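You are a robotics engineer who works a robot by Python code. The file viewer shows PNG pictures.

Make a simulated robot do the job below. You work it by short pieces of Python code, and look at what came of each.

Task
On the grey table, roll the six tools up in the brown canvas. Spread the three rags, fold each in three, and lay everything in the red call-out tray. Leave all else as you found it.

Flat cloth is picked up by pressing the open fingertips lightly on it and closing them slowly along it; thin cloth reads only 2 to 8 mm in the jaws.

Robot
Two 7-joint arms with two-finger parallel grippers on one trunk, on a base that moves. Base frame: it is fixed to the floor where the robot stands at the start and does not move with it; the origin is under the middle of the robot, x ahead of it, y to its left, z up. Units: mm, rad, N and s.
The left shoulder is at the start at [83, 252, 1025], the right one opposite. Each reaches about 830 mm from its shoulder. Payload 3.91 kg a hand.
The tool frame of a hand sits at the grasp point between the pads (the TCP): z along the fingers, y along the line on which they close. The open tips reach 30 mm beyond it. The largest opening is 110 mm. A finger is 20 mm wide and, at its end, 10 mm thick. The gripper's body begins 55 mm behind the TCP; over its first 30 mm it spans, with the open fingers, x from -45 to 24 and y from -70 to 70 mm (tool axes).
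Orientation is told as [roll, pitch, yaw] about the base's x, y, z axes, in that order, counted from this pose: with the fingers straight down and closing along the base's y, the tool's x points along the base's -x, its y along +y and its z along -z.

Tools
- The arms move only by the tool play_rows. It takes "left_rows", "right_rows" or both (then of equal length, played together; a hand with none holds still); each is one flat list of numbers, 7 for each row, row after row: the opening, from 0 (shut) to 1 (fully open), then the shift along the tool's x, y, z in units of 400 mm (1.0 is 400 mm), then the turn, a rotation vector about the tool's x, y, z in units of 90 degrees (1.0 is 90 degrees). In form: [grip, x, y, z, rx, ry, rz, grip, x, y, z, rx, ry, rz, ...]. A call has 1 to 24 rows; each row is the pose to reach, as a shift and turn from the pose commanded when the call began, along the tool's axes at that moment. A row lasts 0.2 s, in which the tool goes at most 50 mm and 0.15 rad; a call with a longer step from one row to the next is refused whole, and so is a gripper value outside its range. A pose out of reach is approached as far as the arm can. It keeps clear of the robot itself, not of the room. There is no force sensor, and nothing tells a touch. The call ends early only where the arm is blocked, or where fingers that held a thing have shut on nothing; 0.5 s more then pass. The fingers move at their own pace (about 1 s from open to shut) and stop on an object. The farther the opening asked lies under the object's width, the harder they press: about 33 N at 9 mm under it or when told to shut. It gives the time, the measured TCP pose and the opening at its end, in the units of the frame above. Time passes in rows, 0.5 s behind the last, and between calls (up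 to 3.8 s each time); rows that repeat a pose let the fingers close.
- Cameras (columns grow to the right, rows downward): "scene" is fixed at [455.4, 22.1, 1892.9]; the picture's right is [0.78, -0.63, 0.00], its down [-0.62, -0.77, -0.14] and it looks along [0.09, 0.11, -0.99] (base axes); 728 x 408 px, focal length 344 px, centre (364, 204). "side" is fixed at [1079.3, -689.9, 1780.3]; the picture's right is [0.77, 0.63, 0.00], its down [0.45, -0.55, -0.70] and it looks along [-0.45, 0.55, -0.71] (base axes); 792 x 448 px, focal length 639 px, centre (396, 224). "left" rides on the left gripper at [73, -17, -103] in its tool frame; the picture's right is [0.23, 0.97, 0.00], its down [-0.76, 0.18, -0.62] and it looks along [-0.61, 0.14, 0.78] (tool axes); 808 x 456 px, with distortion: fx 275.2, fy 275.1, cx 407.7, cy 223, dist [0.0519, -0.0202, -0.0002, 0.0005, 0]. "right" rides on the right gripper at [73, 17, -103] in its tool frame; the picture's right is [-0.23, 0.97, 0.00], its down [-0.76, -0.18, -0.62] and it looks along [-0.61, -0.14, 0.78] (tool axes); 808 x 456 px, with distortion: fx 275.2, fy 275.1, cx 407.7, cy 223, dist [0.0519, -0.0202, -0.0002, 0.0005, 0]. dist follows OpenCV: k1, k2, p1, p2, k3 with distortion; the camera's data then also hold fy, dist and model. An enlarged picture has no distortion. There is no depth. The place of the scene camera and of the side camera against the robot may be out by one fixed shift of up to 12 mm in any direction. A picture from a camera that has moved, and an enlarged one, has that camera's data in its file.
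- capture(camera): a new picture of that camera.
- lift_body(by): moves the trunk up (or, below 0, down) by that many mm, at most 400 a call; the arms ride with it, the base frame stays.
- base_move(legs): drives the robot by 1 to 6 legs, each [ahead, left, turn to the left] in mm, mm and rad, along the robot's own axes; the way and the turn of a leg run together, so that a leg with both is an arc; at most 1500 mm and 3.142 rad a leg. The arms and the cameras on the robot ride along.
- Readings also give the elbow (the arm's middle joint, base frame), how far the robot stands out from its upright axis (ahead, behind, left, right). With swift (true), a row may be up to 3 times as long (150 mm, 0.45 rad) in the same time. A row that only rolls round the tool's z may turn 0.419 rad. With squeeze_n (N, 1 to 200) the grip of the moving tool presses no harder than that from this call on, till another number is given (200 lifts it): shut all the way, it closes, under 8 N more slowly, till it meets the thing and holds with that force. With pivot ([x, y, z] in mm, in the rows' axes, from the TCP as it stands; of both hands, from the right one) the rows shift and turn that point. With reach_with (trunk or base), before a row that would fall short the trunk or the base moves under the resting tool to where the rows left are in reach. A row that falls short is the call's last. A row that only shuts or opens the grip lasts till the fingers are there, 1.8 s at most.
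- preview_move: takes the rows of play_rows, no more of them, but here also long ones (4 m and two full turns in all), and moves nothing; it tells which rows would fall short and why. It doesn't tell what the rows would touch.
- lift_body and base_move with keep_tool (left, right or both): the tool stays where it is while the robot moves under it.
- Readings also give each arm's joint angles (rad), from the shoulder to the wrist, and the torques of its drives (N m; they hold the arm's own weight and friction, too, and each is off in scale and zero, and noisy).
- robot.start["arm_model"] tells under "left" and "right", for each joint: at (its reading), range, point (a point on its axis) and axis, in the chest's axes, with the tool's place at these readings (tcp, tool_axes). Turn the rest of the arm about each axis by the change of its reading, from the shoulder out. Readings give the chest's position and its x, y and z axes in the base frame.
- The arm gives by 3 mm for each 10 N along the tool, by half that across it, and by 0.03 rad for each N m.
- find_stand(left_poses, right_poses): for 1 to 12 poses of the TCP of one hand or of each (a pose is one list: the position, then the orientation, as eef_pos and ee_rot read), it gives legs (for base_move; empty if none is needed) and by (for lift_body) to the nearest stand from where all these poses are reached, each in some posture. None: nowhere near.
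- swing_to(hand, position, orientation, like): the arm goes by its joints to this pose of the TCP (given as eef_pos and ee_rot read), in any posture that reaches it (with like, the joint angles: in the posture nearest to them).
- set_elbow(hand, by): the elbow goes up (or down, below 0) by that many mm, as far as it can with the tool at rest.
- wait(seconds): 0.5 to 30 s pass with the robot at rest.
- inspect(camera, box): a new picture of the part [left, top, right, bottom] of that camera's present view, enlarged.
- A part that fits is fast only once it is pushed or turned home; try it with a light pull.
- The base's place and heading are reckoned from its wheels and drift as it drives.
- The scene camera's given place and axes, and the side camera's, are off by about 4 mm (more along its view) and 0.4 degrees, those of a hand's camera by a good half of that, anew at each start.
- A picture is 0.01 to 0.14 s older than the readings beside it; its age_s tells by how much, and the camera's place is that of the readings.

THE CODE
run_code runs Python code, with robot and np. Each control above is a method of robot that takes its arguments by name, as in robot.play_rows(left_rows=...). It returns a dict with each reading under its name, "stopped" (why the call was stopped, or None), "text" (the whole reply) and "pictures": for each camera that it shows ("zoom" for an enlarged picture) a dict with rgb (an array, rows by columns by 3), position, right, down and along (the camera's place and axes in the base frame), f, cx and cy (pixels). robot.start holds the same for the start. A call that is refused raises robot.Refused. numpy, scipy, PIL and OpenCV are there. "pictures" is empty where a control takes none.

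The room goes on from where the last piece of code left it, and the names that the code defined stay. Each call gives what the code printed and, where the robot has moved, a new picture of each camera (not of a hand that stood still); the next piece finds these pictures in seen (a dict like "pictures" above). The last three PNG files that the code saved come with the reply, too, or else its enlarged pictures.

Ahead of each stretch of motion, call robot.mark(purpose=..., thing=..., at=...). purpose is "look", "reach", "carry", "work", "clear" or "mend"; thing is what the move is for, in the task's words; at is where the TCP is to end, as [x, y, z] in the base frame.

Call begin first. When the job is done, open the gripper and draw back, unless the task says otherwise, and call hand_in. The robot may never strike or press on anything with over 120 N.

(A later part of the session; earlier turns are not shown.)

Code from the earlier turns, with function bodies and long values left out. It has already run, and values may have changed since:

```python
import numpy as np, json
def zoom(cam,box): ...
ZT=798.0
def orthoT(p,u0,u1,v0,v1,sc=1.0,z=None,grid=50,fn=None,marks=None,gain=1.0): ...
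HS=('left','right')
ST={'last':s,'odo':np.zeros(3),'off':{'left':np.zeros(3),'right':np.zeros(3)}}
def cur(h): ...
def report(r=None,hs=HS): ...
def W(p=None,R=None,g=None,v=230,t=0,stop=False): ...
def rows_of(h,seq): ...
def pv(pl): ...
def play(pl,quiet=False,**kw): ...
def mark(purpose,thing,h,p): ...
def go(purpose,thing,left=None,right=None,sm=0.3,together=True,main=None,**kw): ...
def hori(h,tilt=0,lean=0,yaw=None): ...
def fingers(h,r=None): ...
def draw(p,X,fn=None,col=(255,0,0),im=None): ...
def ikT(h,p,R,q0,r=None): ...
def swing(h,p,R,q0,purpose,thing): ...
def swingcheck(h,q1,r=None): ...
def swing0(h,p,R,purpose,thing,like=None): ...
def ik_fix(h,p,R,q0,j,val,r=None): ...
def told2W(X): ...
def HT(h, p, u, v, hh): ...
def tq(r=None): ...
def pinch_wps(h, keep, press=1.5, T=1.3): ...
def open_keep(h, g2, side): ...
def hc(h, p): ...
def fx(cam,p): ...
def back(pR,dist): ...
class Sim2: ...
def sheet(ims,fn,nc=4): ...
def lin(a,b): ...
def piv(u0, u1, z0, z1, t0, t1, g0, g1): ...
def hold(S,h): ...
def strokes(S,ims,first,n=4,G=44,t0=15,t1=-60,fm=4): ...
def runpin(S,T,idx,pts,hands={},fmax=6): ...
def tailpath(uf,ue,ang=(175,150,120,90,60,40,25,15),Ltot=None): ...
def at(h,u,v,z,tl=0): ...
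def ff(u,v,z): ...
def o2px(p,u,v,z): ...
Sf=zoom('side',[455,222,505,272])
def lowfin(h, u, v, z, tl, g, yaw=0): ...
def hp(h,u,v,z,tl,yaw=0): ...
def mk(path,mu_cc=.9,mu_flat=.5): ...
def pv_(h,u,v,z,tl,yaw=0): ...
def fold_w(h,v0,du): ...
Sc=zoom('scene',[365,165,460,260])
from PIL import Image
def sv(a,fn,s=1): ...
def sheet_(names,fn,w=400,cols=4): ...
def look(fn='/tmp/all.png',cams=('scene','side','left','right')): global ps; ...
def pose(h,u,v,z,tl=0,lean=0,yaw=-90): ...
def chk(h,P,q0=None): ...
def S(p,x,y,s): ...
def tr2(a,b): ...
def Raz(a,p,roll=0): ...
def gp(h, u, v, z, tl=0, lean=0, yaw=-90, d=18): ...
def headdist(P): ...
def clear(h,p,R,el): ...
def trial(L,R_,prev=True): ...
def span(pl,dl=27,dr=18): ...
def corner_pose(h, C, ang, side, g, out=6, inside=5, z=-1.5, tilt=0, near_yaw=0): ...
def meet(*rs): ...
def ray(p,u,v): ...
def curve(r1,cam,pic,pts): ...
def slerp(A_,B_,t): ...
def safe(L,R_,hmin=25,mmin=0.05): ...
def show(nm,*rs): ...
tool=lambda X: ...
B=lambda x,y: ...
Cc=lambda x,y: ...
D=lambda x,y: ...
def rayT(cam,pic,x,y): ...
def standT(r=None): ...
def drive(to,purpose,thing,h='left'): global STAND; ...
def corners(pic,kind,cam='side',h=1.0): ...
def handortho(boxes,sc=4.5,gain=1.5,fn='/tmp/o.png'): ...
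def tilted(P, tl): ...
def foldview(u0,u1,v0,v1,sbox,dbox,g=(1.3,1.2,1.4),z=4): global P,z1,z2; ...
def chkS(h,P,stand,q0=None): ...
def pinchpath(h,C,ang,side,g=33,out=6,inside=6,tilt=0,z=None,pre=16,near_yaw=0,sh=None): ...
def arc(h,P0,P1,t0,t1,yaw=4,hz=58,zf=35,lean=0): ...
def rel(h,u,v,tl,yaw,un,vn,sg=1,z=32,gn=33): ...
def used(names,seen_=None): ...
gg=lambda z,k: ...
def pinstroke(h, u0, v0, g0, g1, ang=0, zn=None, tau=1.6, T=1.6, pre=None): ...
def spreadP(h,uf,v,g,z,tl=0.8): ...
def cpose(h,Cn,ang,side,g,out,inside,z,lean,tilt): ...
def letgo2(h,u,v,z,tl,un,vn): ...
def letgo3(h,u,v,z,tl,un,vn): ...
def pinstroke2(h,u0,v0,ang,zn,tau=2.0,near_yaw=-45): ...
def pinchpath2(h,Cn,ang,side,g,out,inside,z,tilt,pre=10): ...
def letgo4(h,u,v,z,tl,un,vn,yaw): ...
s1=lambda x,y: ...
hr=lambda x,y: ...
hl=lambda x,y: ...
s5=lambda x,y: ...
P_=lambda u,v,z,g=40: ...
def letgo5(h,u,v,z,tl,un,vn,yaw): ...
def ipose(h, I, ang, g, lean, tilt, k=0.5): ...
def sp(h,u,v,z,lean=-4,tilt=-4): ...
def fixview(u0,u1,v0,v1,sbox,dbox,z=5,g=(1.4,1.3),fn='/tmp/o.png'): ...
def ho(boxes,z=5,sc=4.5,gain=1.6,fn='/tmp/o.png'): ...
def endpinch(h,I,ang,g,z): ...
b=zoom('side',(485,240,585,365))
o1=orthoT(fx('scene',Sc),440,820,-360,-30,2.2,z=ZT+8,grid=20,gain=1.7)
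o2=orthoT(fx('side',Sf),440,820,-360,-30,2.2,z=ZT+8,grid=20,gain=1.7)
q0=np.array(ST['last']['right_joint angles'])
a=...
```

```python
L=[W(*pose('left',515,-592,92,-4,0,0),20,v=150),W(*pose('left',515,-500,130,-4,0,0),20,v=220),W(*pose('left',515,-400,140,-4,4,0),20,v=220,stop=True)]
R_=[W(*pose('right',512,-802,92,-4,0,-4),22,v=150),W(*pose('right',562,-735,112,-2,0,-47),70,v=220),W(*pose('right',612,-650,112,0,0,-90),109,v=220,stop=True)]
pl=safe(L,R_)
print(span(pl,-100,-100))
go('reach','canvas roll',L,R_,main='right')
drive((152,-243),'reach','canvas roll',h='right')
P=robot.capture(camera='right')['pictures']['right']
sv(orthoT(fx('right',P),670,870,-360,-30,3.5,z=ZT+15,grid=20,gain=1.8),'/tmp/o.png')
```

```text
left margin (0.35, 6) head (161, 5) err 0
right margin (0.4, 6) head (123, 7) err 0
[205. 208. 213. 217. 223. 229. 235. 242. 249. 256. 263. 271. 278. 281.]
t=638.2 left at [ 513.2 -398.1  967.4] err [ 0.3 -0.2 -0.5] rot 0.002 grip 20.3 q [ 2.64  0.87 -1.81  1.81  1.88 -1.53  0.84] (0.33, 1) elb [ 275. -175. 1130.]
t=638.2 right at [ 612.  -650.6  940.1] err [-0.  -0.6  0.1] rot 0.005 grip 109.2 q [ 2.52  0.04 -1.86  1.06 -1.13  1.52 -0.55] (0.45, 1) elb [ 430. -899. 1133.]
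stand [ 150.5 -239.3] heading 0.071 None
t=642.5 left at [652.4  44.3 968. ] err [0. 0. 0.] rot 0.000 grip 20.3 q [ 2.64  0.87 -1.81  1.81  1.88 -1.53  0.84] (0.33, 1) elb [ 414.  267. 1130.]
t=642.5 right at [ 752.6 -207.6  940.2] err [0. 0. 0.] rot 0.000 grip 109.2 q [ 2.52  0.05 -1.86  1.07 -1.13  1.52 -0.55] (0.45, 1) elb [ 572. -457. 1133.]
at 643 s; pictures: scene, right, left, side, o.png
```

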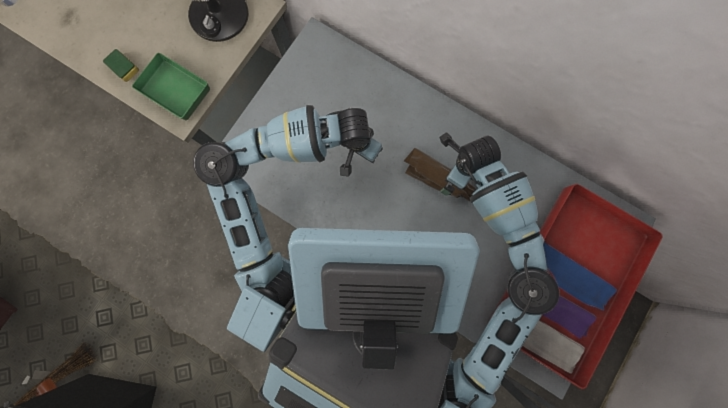

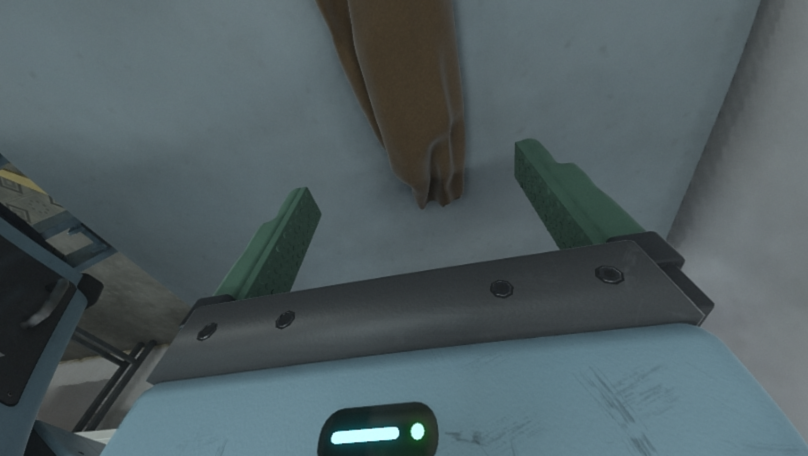

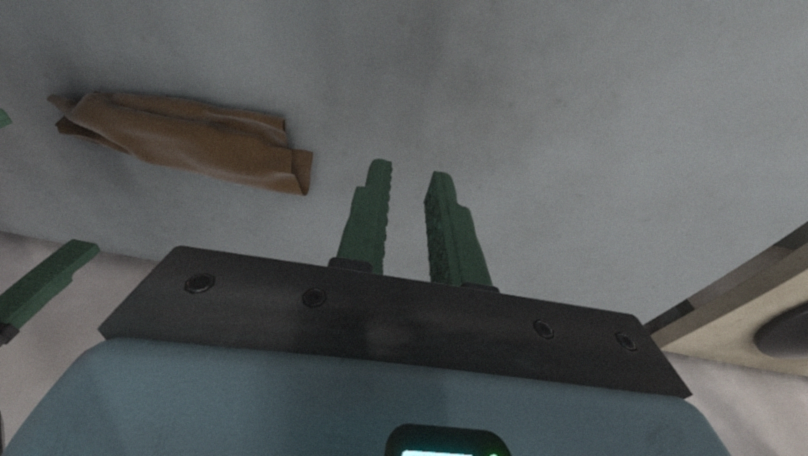

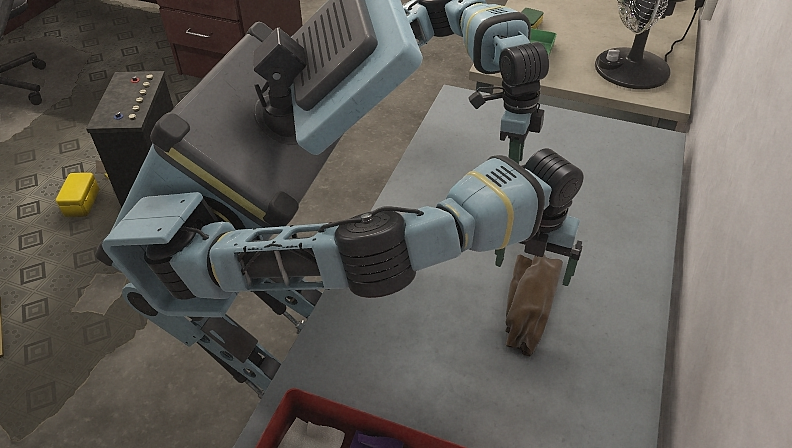

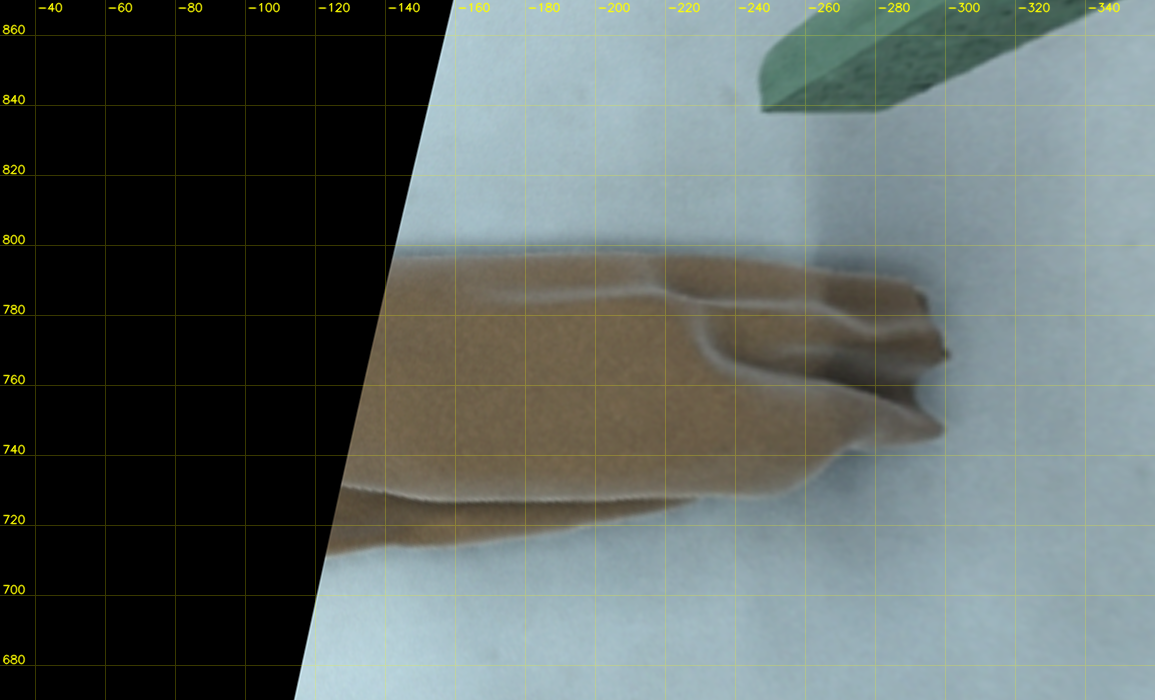

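```python
a=zoom('left',(30,60,330,230)); sv(np.clip(a['rgb']*2.2,0,255),'/tmp/z1.png',1.6)
sv(np.vstack([orthoT(fx('left',a),680,830,-340,-30,3.5,z=ZT+z,grid=20,gain=2.0) for z in (2,15)]),'/tmp/o.png')
P=robot.capture(camera='right')['pictures']['right']; Pl=robot.capture(camera='left')['pictures']['left']
b=zoom('side',(485,240,585,365)); sv(np.clip(b['rgb']*1.7,0,255),'/tmp/z2.png',1.5)
```

```text
at 643 s; pictures: z1.png, o.png, z2.png
```

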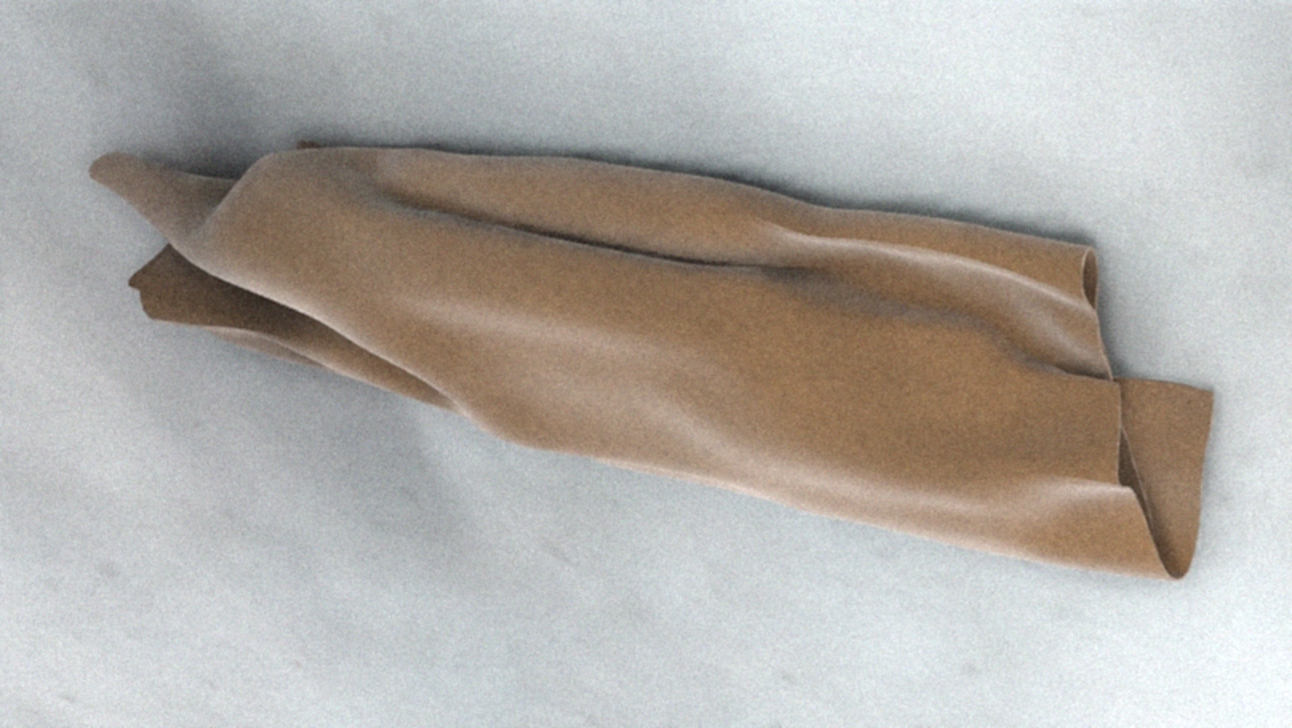

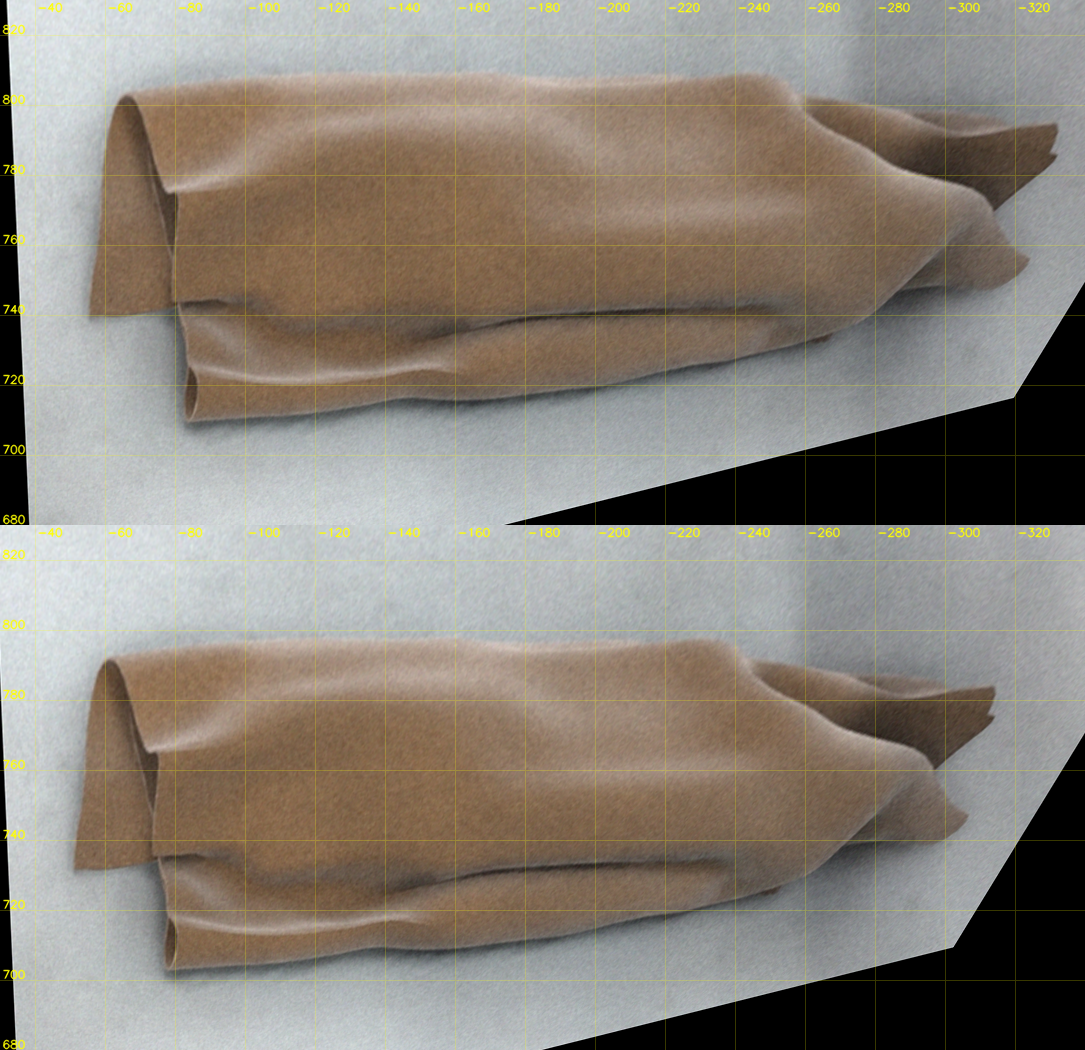

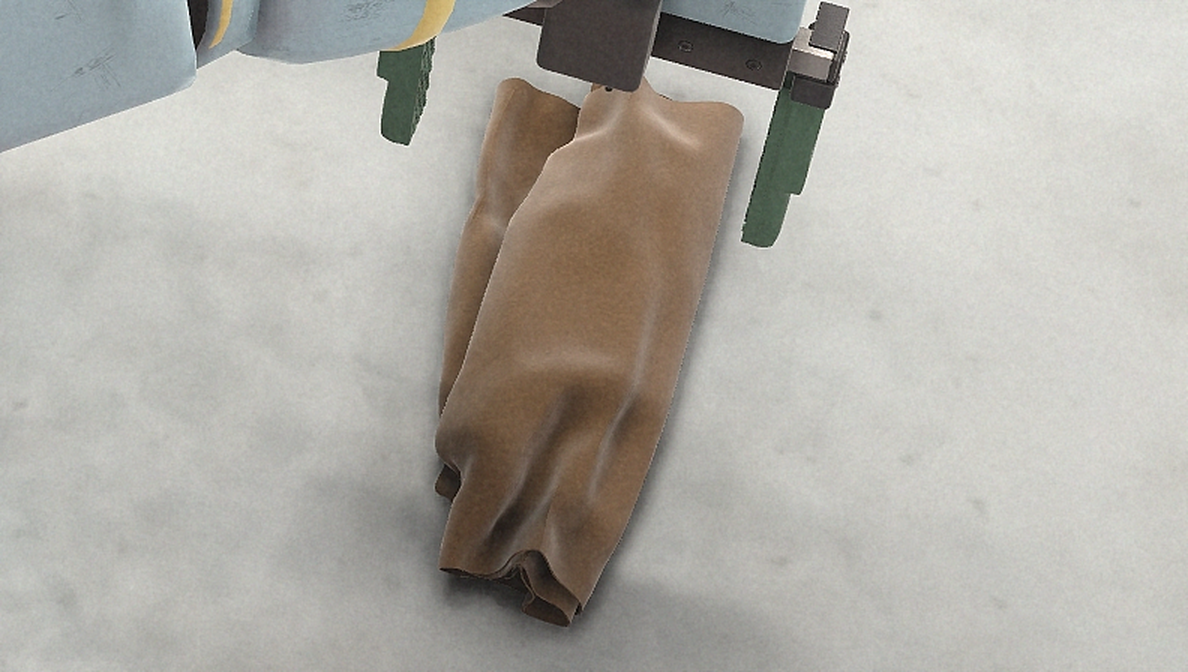

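```python
a=pose('right',756,-174,45,0,0,-87); c=pose('right',756,-174,-0.5,0,0,-87); d=pose('right',759,-174,-0.5,0,0,-87)
R_=[W(*a,g=109,v=150),W(*c,v=70,stop=True),W(*d,g=0,t=2.4,stop=True)]
safe(None,R_)
go('reach','canvas roll',None,R_,squeeze_n=18)
a=zoom('left',(0,40,340,250)); sv(np.clip(a['rgb']*2.2,0,255),'/tmp/z1.png',1.5)
b=zoom('side',(480,240,590,365)); sv(np.clip(b['rgb']*1.7,0,255),'/tmp/z2.png',1.5)
b=zoom('right',(250,0,570,250)); sv(np.clip(b['rgb']*2.0,0,255),'/tmp/z3.png',1.3)
```

```text
right margin (0.37, 2) head (121, 7) err 0
t=650.1 right at [ 759.2 -173.1  827.4] err [ 0.2  0.9 -0.1] rot 0.005 grip 40.3 q [ 2.33 -0.06 -1.91  0.96 -1.24  1.38 -0.59] (0.34, 2) elb [ 581. -420. 1066.]
at 651 s; pictures: scene, right, side, z1.png, z2.png, z3.png
```

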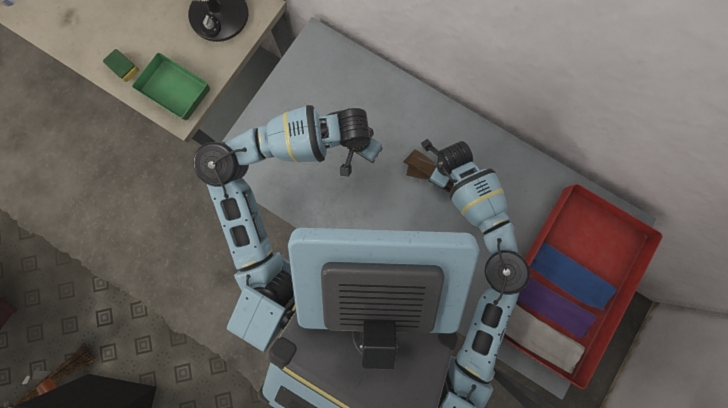

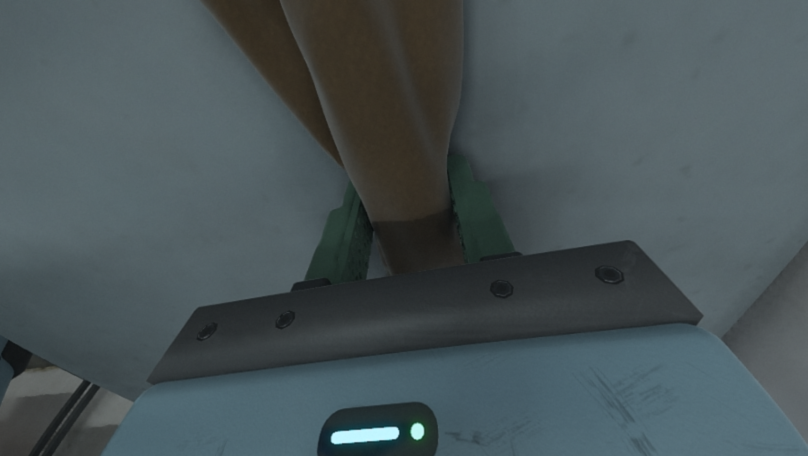

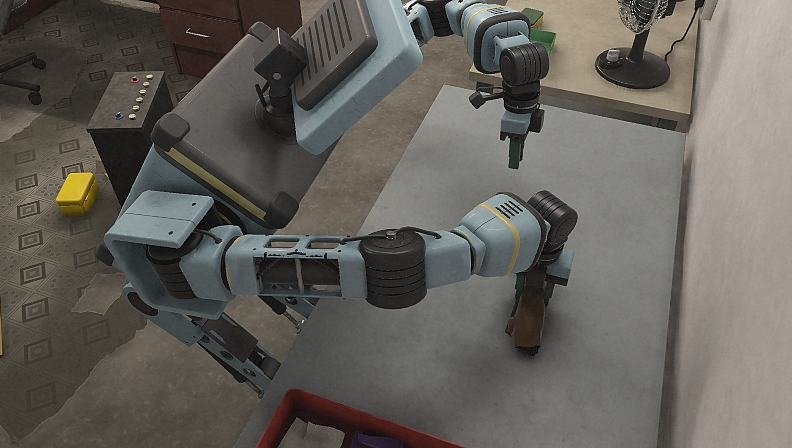

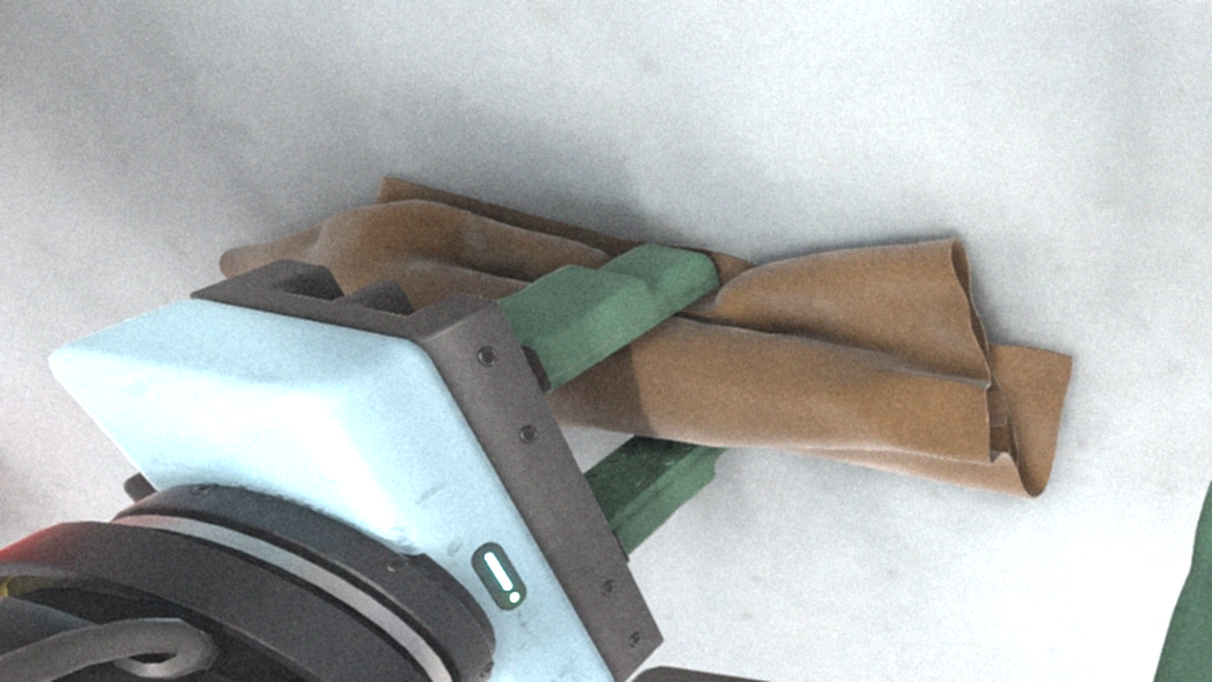

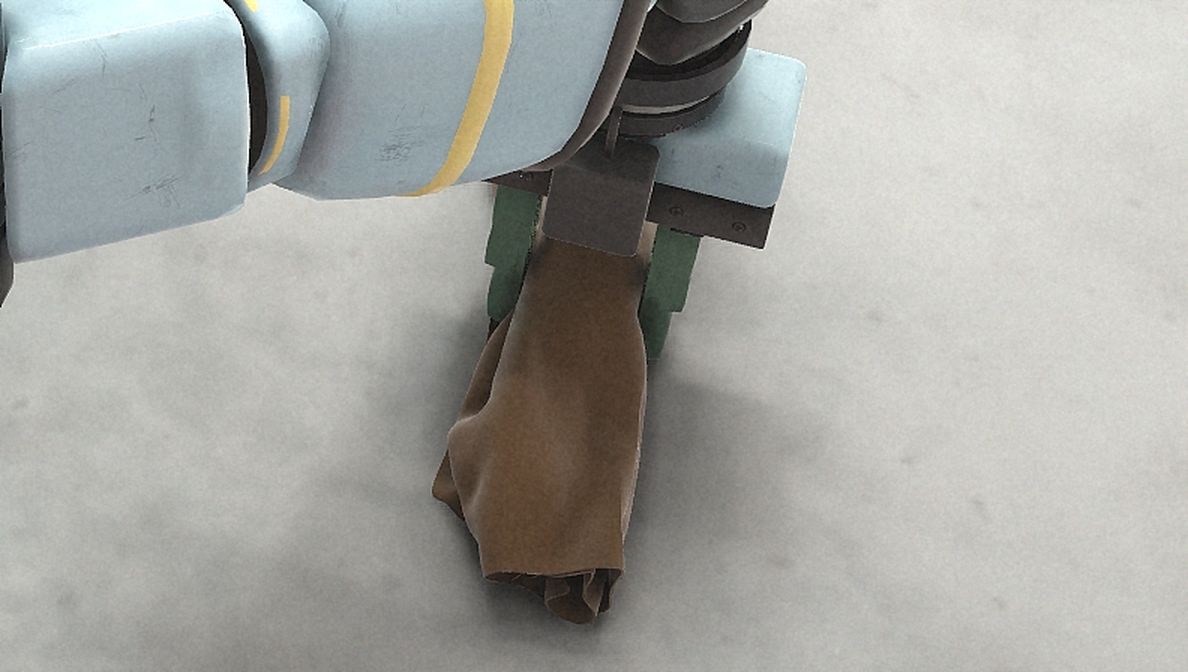

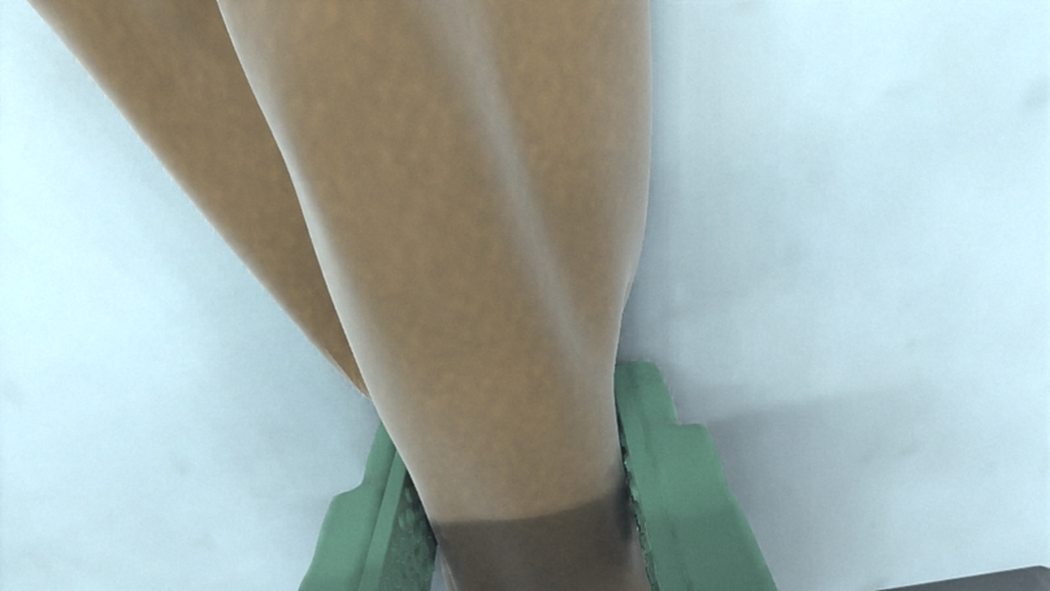

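```python
R_=[W(*pose('right',762,-176,30,0,0,-88),v=40,stop=True)]
safe(None,R_)
go('carry','canvas roll',None,R_)
a=zoom('left',(0,40,340,250)); sv(np.clip(a['rgb']*2.0,0,255),'/tmp/z1.png',1.5)
b=zoom('side',(480,240,590,365)); sv(np.clip(b['rgb']*1.7,0,255),'/tmp/z2.png',1.5)
a=zoom('scene',(392,138,488,210)); sv(np.clip(a['rgb']*1.8,0,255),'/tmp/z3.png',1.3)
```

```text
right margin (0.36, 2) head (147, 7) err 0
t=653.6 right at [ 761.5 -175.9  858.6] err [-0.5  0.1  0.6] rot 0.006 grip 40.3 q [ 2.37 -0.06 -1.88  0.96 -1.22  1.43 -0.58] (0.35, 2) elb [ 579. -422. 1082.]
at 654 s; pictures: scene, right, side, z1.png, z2.png, z3.png
```

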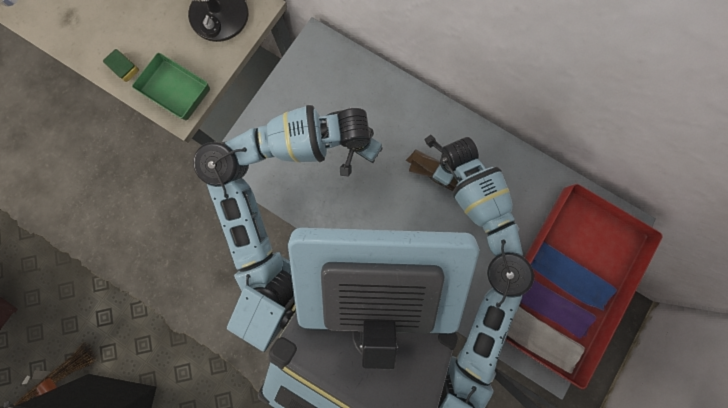

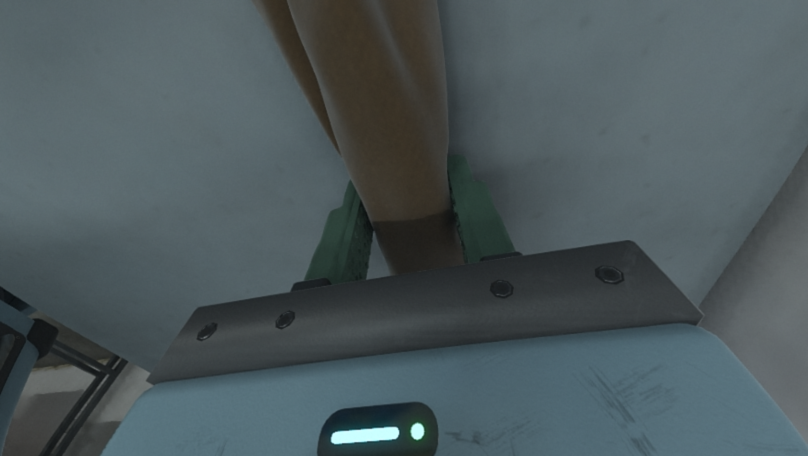

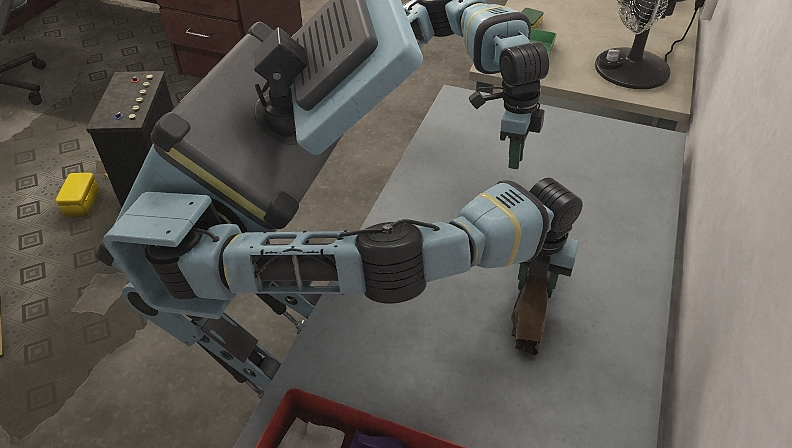

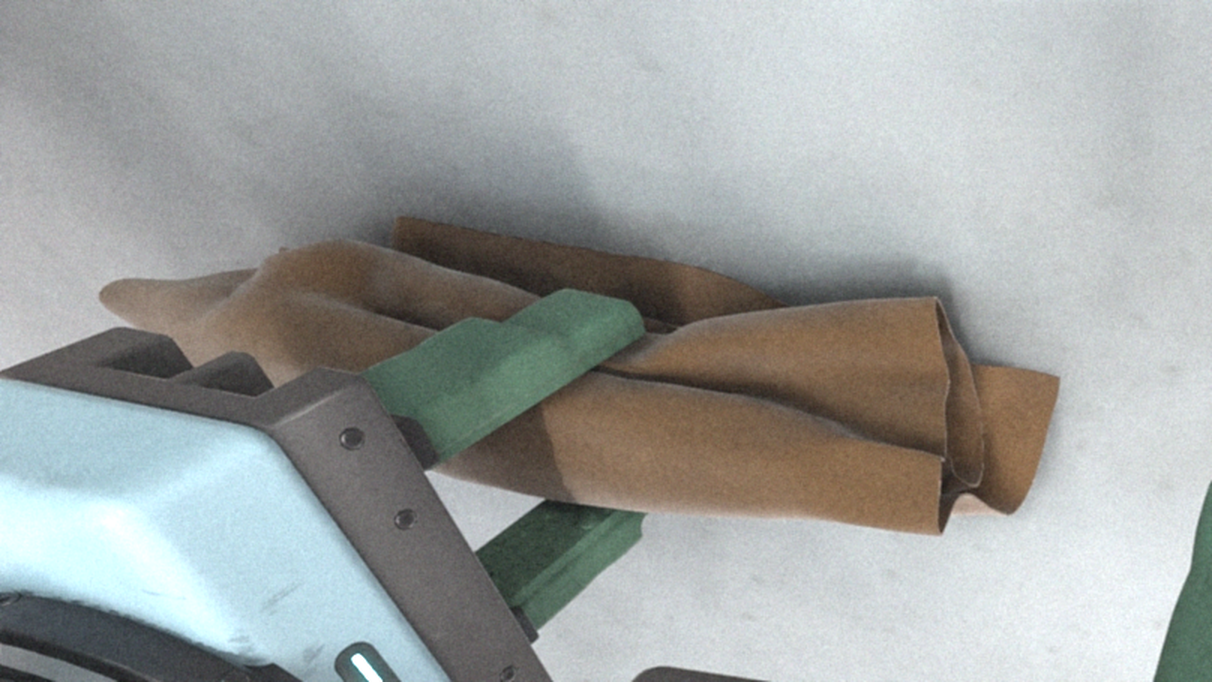

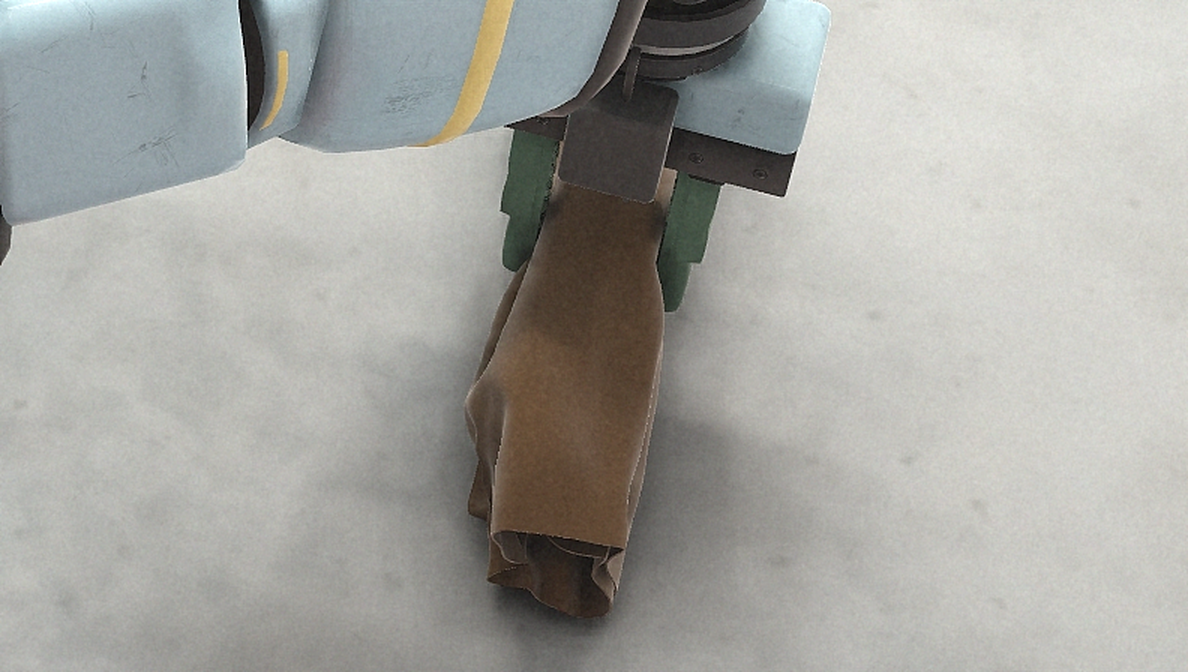

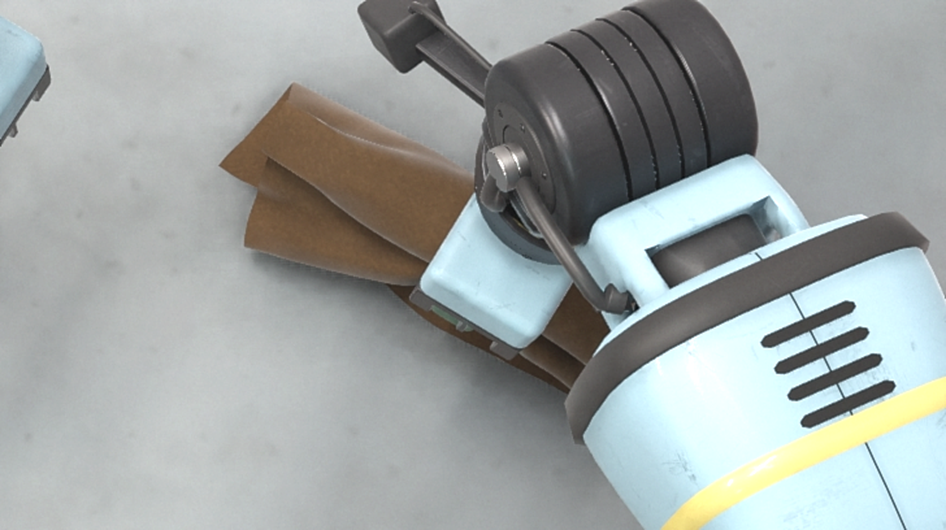

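```python
R_=[W(*pose('right',772,-190,75,0,0,-89),v=70),W(*pose('right',795,-250,125,-2,0,-90),v=110),W(*pose('right',808,-350,138,-4,0,-90),v=130,stop=True)]
safe(None,R_)
go('carry','canvas roll',None,R_)
a=zoom('left',(0,150,260,420)); sv(np.clip(a['rgb']*2.0,0,255),'/tmp/z1.png',1.5)
b=zoom('side',(470,260,620,420)); sv(np.clip(b['rgb']*1.7,0,255),'/tmp/z2.png',1.5)
a=zoom('scene',(420,140,560,250)); sv(np.clip(a['rgb']*1.8,0,255),'/tmp/z3.png',1.3)
```

```text
right margin (0.36, 2) head (130, 7) err 0
clock: 654.7
left_eef_pos: [603.3, 253.0, 966.5]
left_ee_rot: [-0.068, -0.07, 0.333]
left_gripper_width: 20.3
left_joint angles: [2.639, 0.867, -1.808, 1.808, 1.885, -1.527, 0.845]
left_joint torques: [14.18, -3.58, 8.69, -1.94, 0.1, -0.2, 0.02]
left_elbow: [306.0, 386.0, 1129.1]
right_eef_pos: [780.6, 77.6, 889.3]
right_ee_rot: [-0.002, 0.002, -1.216]
right_gripper_width: 25.3
right_joint angles: [2.403, -0.04, -1.862, 0.934, -1.201, 1.478, -0.604]
right_joint torques: [19.74, 1.59, 6.48, -2.55, 0.05, -0.05, -0.06]
right_elbow: [678.0, -213.1, 1097.0]
right joints allow a turn about the tool's z of: [3.665, -2.443]
trunk travel left (down, up): [-288.0, 226.0]
robot x, y, heading: [219.6, -177.8, 0.399]
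stands out: [680.0, 320.0, 560.0, 310.0]
chest position: [282.5, -152.1, 1039.3]
chest axes: [[0.7617, 0.3219, -0.5623], [-0.3893, 0.9211, 0.0], [0.518, 0.2189, 0.8269]]
stopped in row 4 (right hand): the held thing left the tool; the commanded pose is now the measured one
Traceback (most recent call last):
  File "code283", line 3, in <module>
    go('carry','canvas roll',None,R_)
    ~~^^^^^^^^^^^^^^^^^^^^^^^^^^^^^^^
  File "code15", line 94, in go
    if ST['bad']: raise RuntimeError('stopped')
                  ^^^^^^^^^^^^^^^^^^^^^^^^^^^^^
RuntimeError: stopped
at 655 s; pictures: scene, right, side
```

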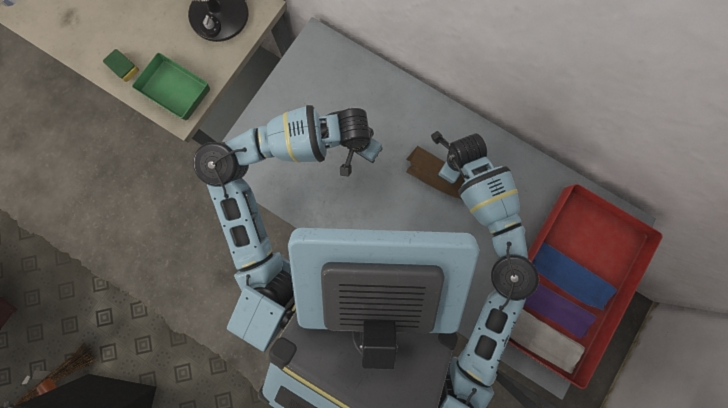

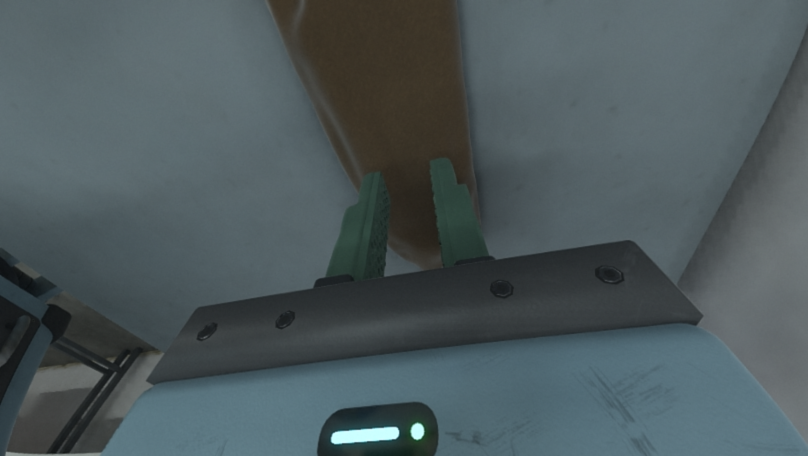

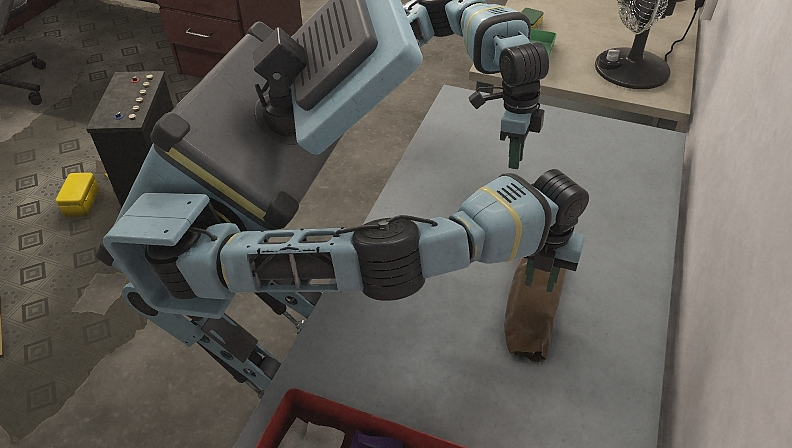

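```python
report()
a=zoom('left',(0,40,340,250)); sv(np.clip(a['rgb']*2.0,0,255),'/tmp/z1.png',1.5)
b=zoom('side',(480,240,590,370)); sv(np.clip(b['rgb']*1.8,0,255),'/tmp/z2.png',1.8)
sv(np.vstack([orthoT(fx('left',a),680,840,-340,-30,3.2,z=ZT+10,grid=20,gain=2.0),orthoT(fx('side',b),687,847,-353,-43,3.2,z=ZT+10,grid=20,gain=1.8)]),'/tmp/o.png')
```

```text
STOPPED stopped in row 4 (right hand): the held thing left the tool; the commanded pose is now the measured one
t=654.7 left at [652.6  45.2 967.5] err [ 0.2  0.9 -0.5] rot 0.000 grip 20.3 q [ 2.64  0.87 -1.81  1.81  1.88 -1.53  0.84] (0.33, 1) elb [ 414.  267. 1130.]
t=654.7 right at [ 768.5 -184.9  886.3] err [0. 0. 0.] rot 0.000 grip 25.3 q [ 2.4  -0.04 -1.86  0.93 -1.2   1.48 -0.6 ] (0.36, 2) elb [ 578. -427. 1094.]
at 656 s; pictures: z1.png, z2.png, o.png
```

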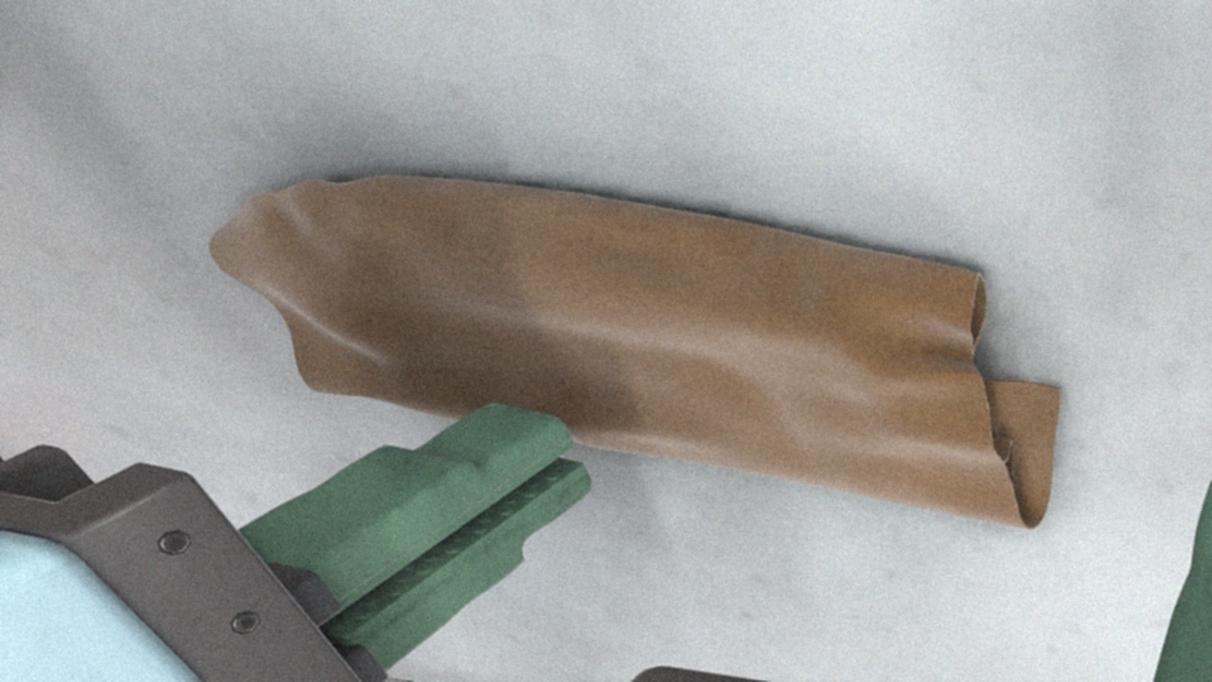

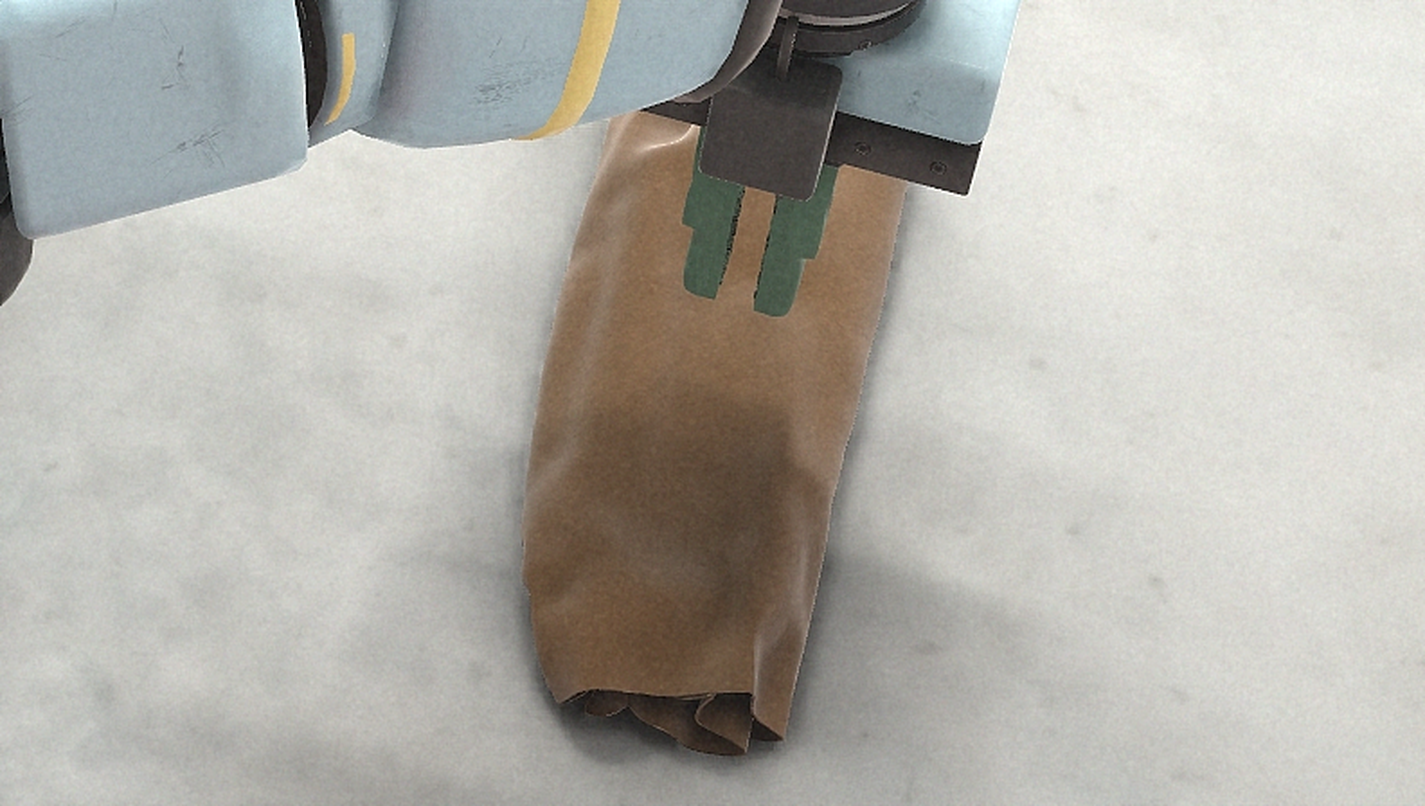

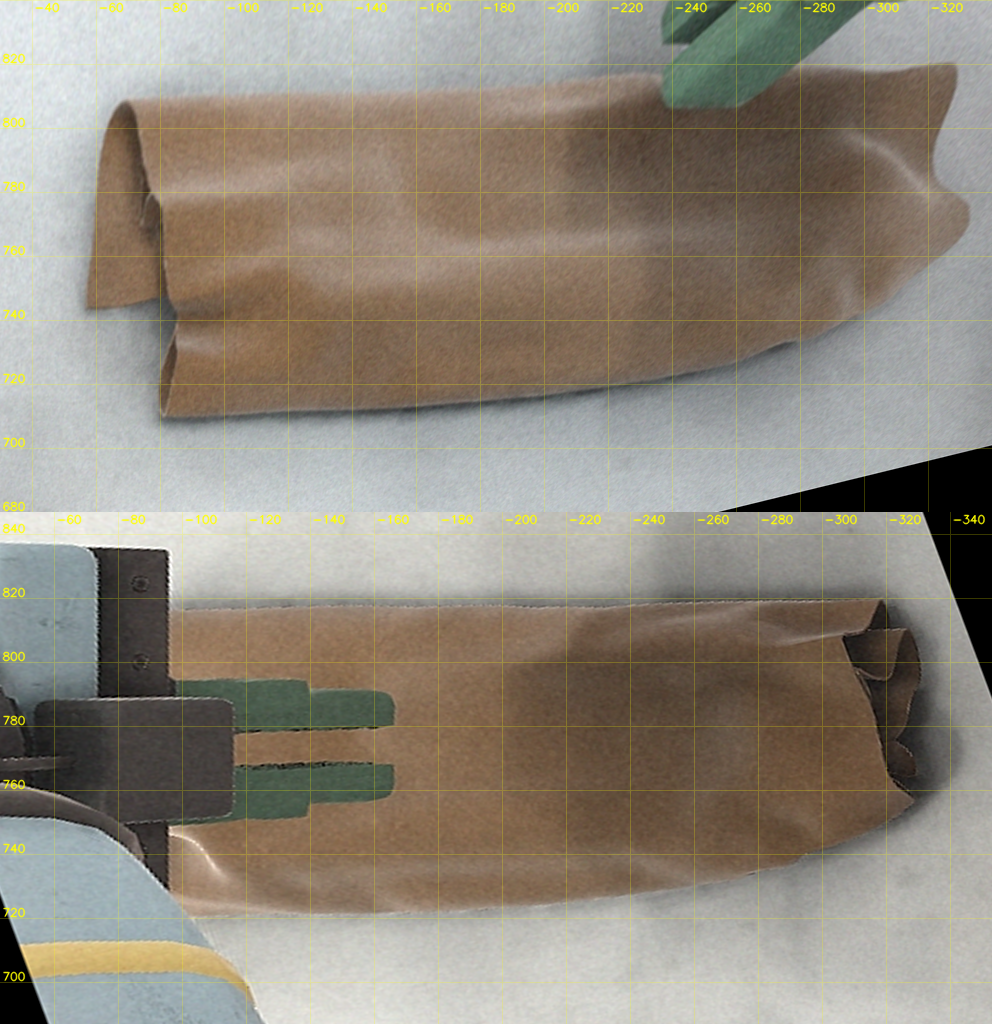

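```python
print(cur('right')[2],cur('left')[2])
L=[W(*pose('left',705,-5,105,0,3,-45),65,v=200),W(*pose('left',757,-62,58,0,6,-90),109,v=200,stop=True)]
R_=[W(*pose('right',772,-235,60,0,3,-88),55,v=200),W(*pose('right',775,-280,55,0,6,-87),109,v=200,stop=True)]
pl=safe(L,R_); print(span(pl,-100,-100))
go('mend','canvas roll',L,R_,squeeze_n=30)
a=zoom('left',(250,40,570,250)); sv(np.clip(a['rgb']*2.4,0,255),'/tmp/z1.png',1.5)
P={h:robot.capture(camera=h)['pictures'][h] for h in HS}
sv(np.vstack([orthoT(fx(h,P[h]),680,840,-340,-30,3.2,z=ZT+10,grid=20,gain=2.0) for h in HS]),'/tmp/o.png')
b=zoom('side',(490,300,570,375)); sv(np.clip(b['rgb']*2.2,0,255),'/tmp/z2.png',1.6)
```

```text
0.0 20.0
left margin (0.37, 6) head (187, 5) err 0
right margin (0.39, 2) head (131, 7) err 0
[277. 273. 269. 265. 261. 258. 255. 252. 250. 248. 247. 246. 246.]
t=658.7 left at [757.3 -58.2 885.4] err [ 0.3  0.7 -0.4] rot 0.004 grip 109.4 q [ 2.33  0.44 -1.7   1.3   1.8  -1.48 -0.8 ] (0.53, 6) elb [ 518.  156. 1075.]
t=658.7 right at [ 775.5 -283.6  882.7] err [ 0.5 -0.5 -0.1] rot 0.004 grip 108.7 q [ 2.41  0.3  -1.84  1.26 -1.23  1.38 -0.65] (0.55, 1) elb [ 580. -542. 1097.]
at 659 s; pictures: scene, right, left, side, z1.png, o.png, z2.png
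```

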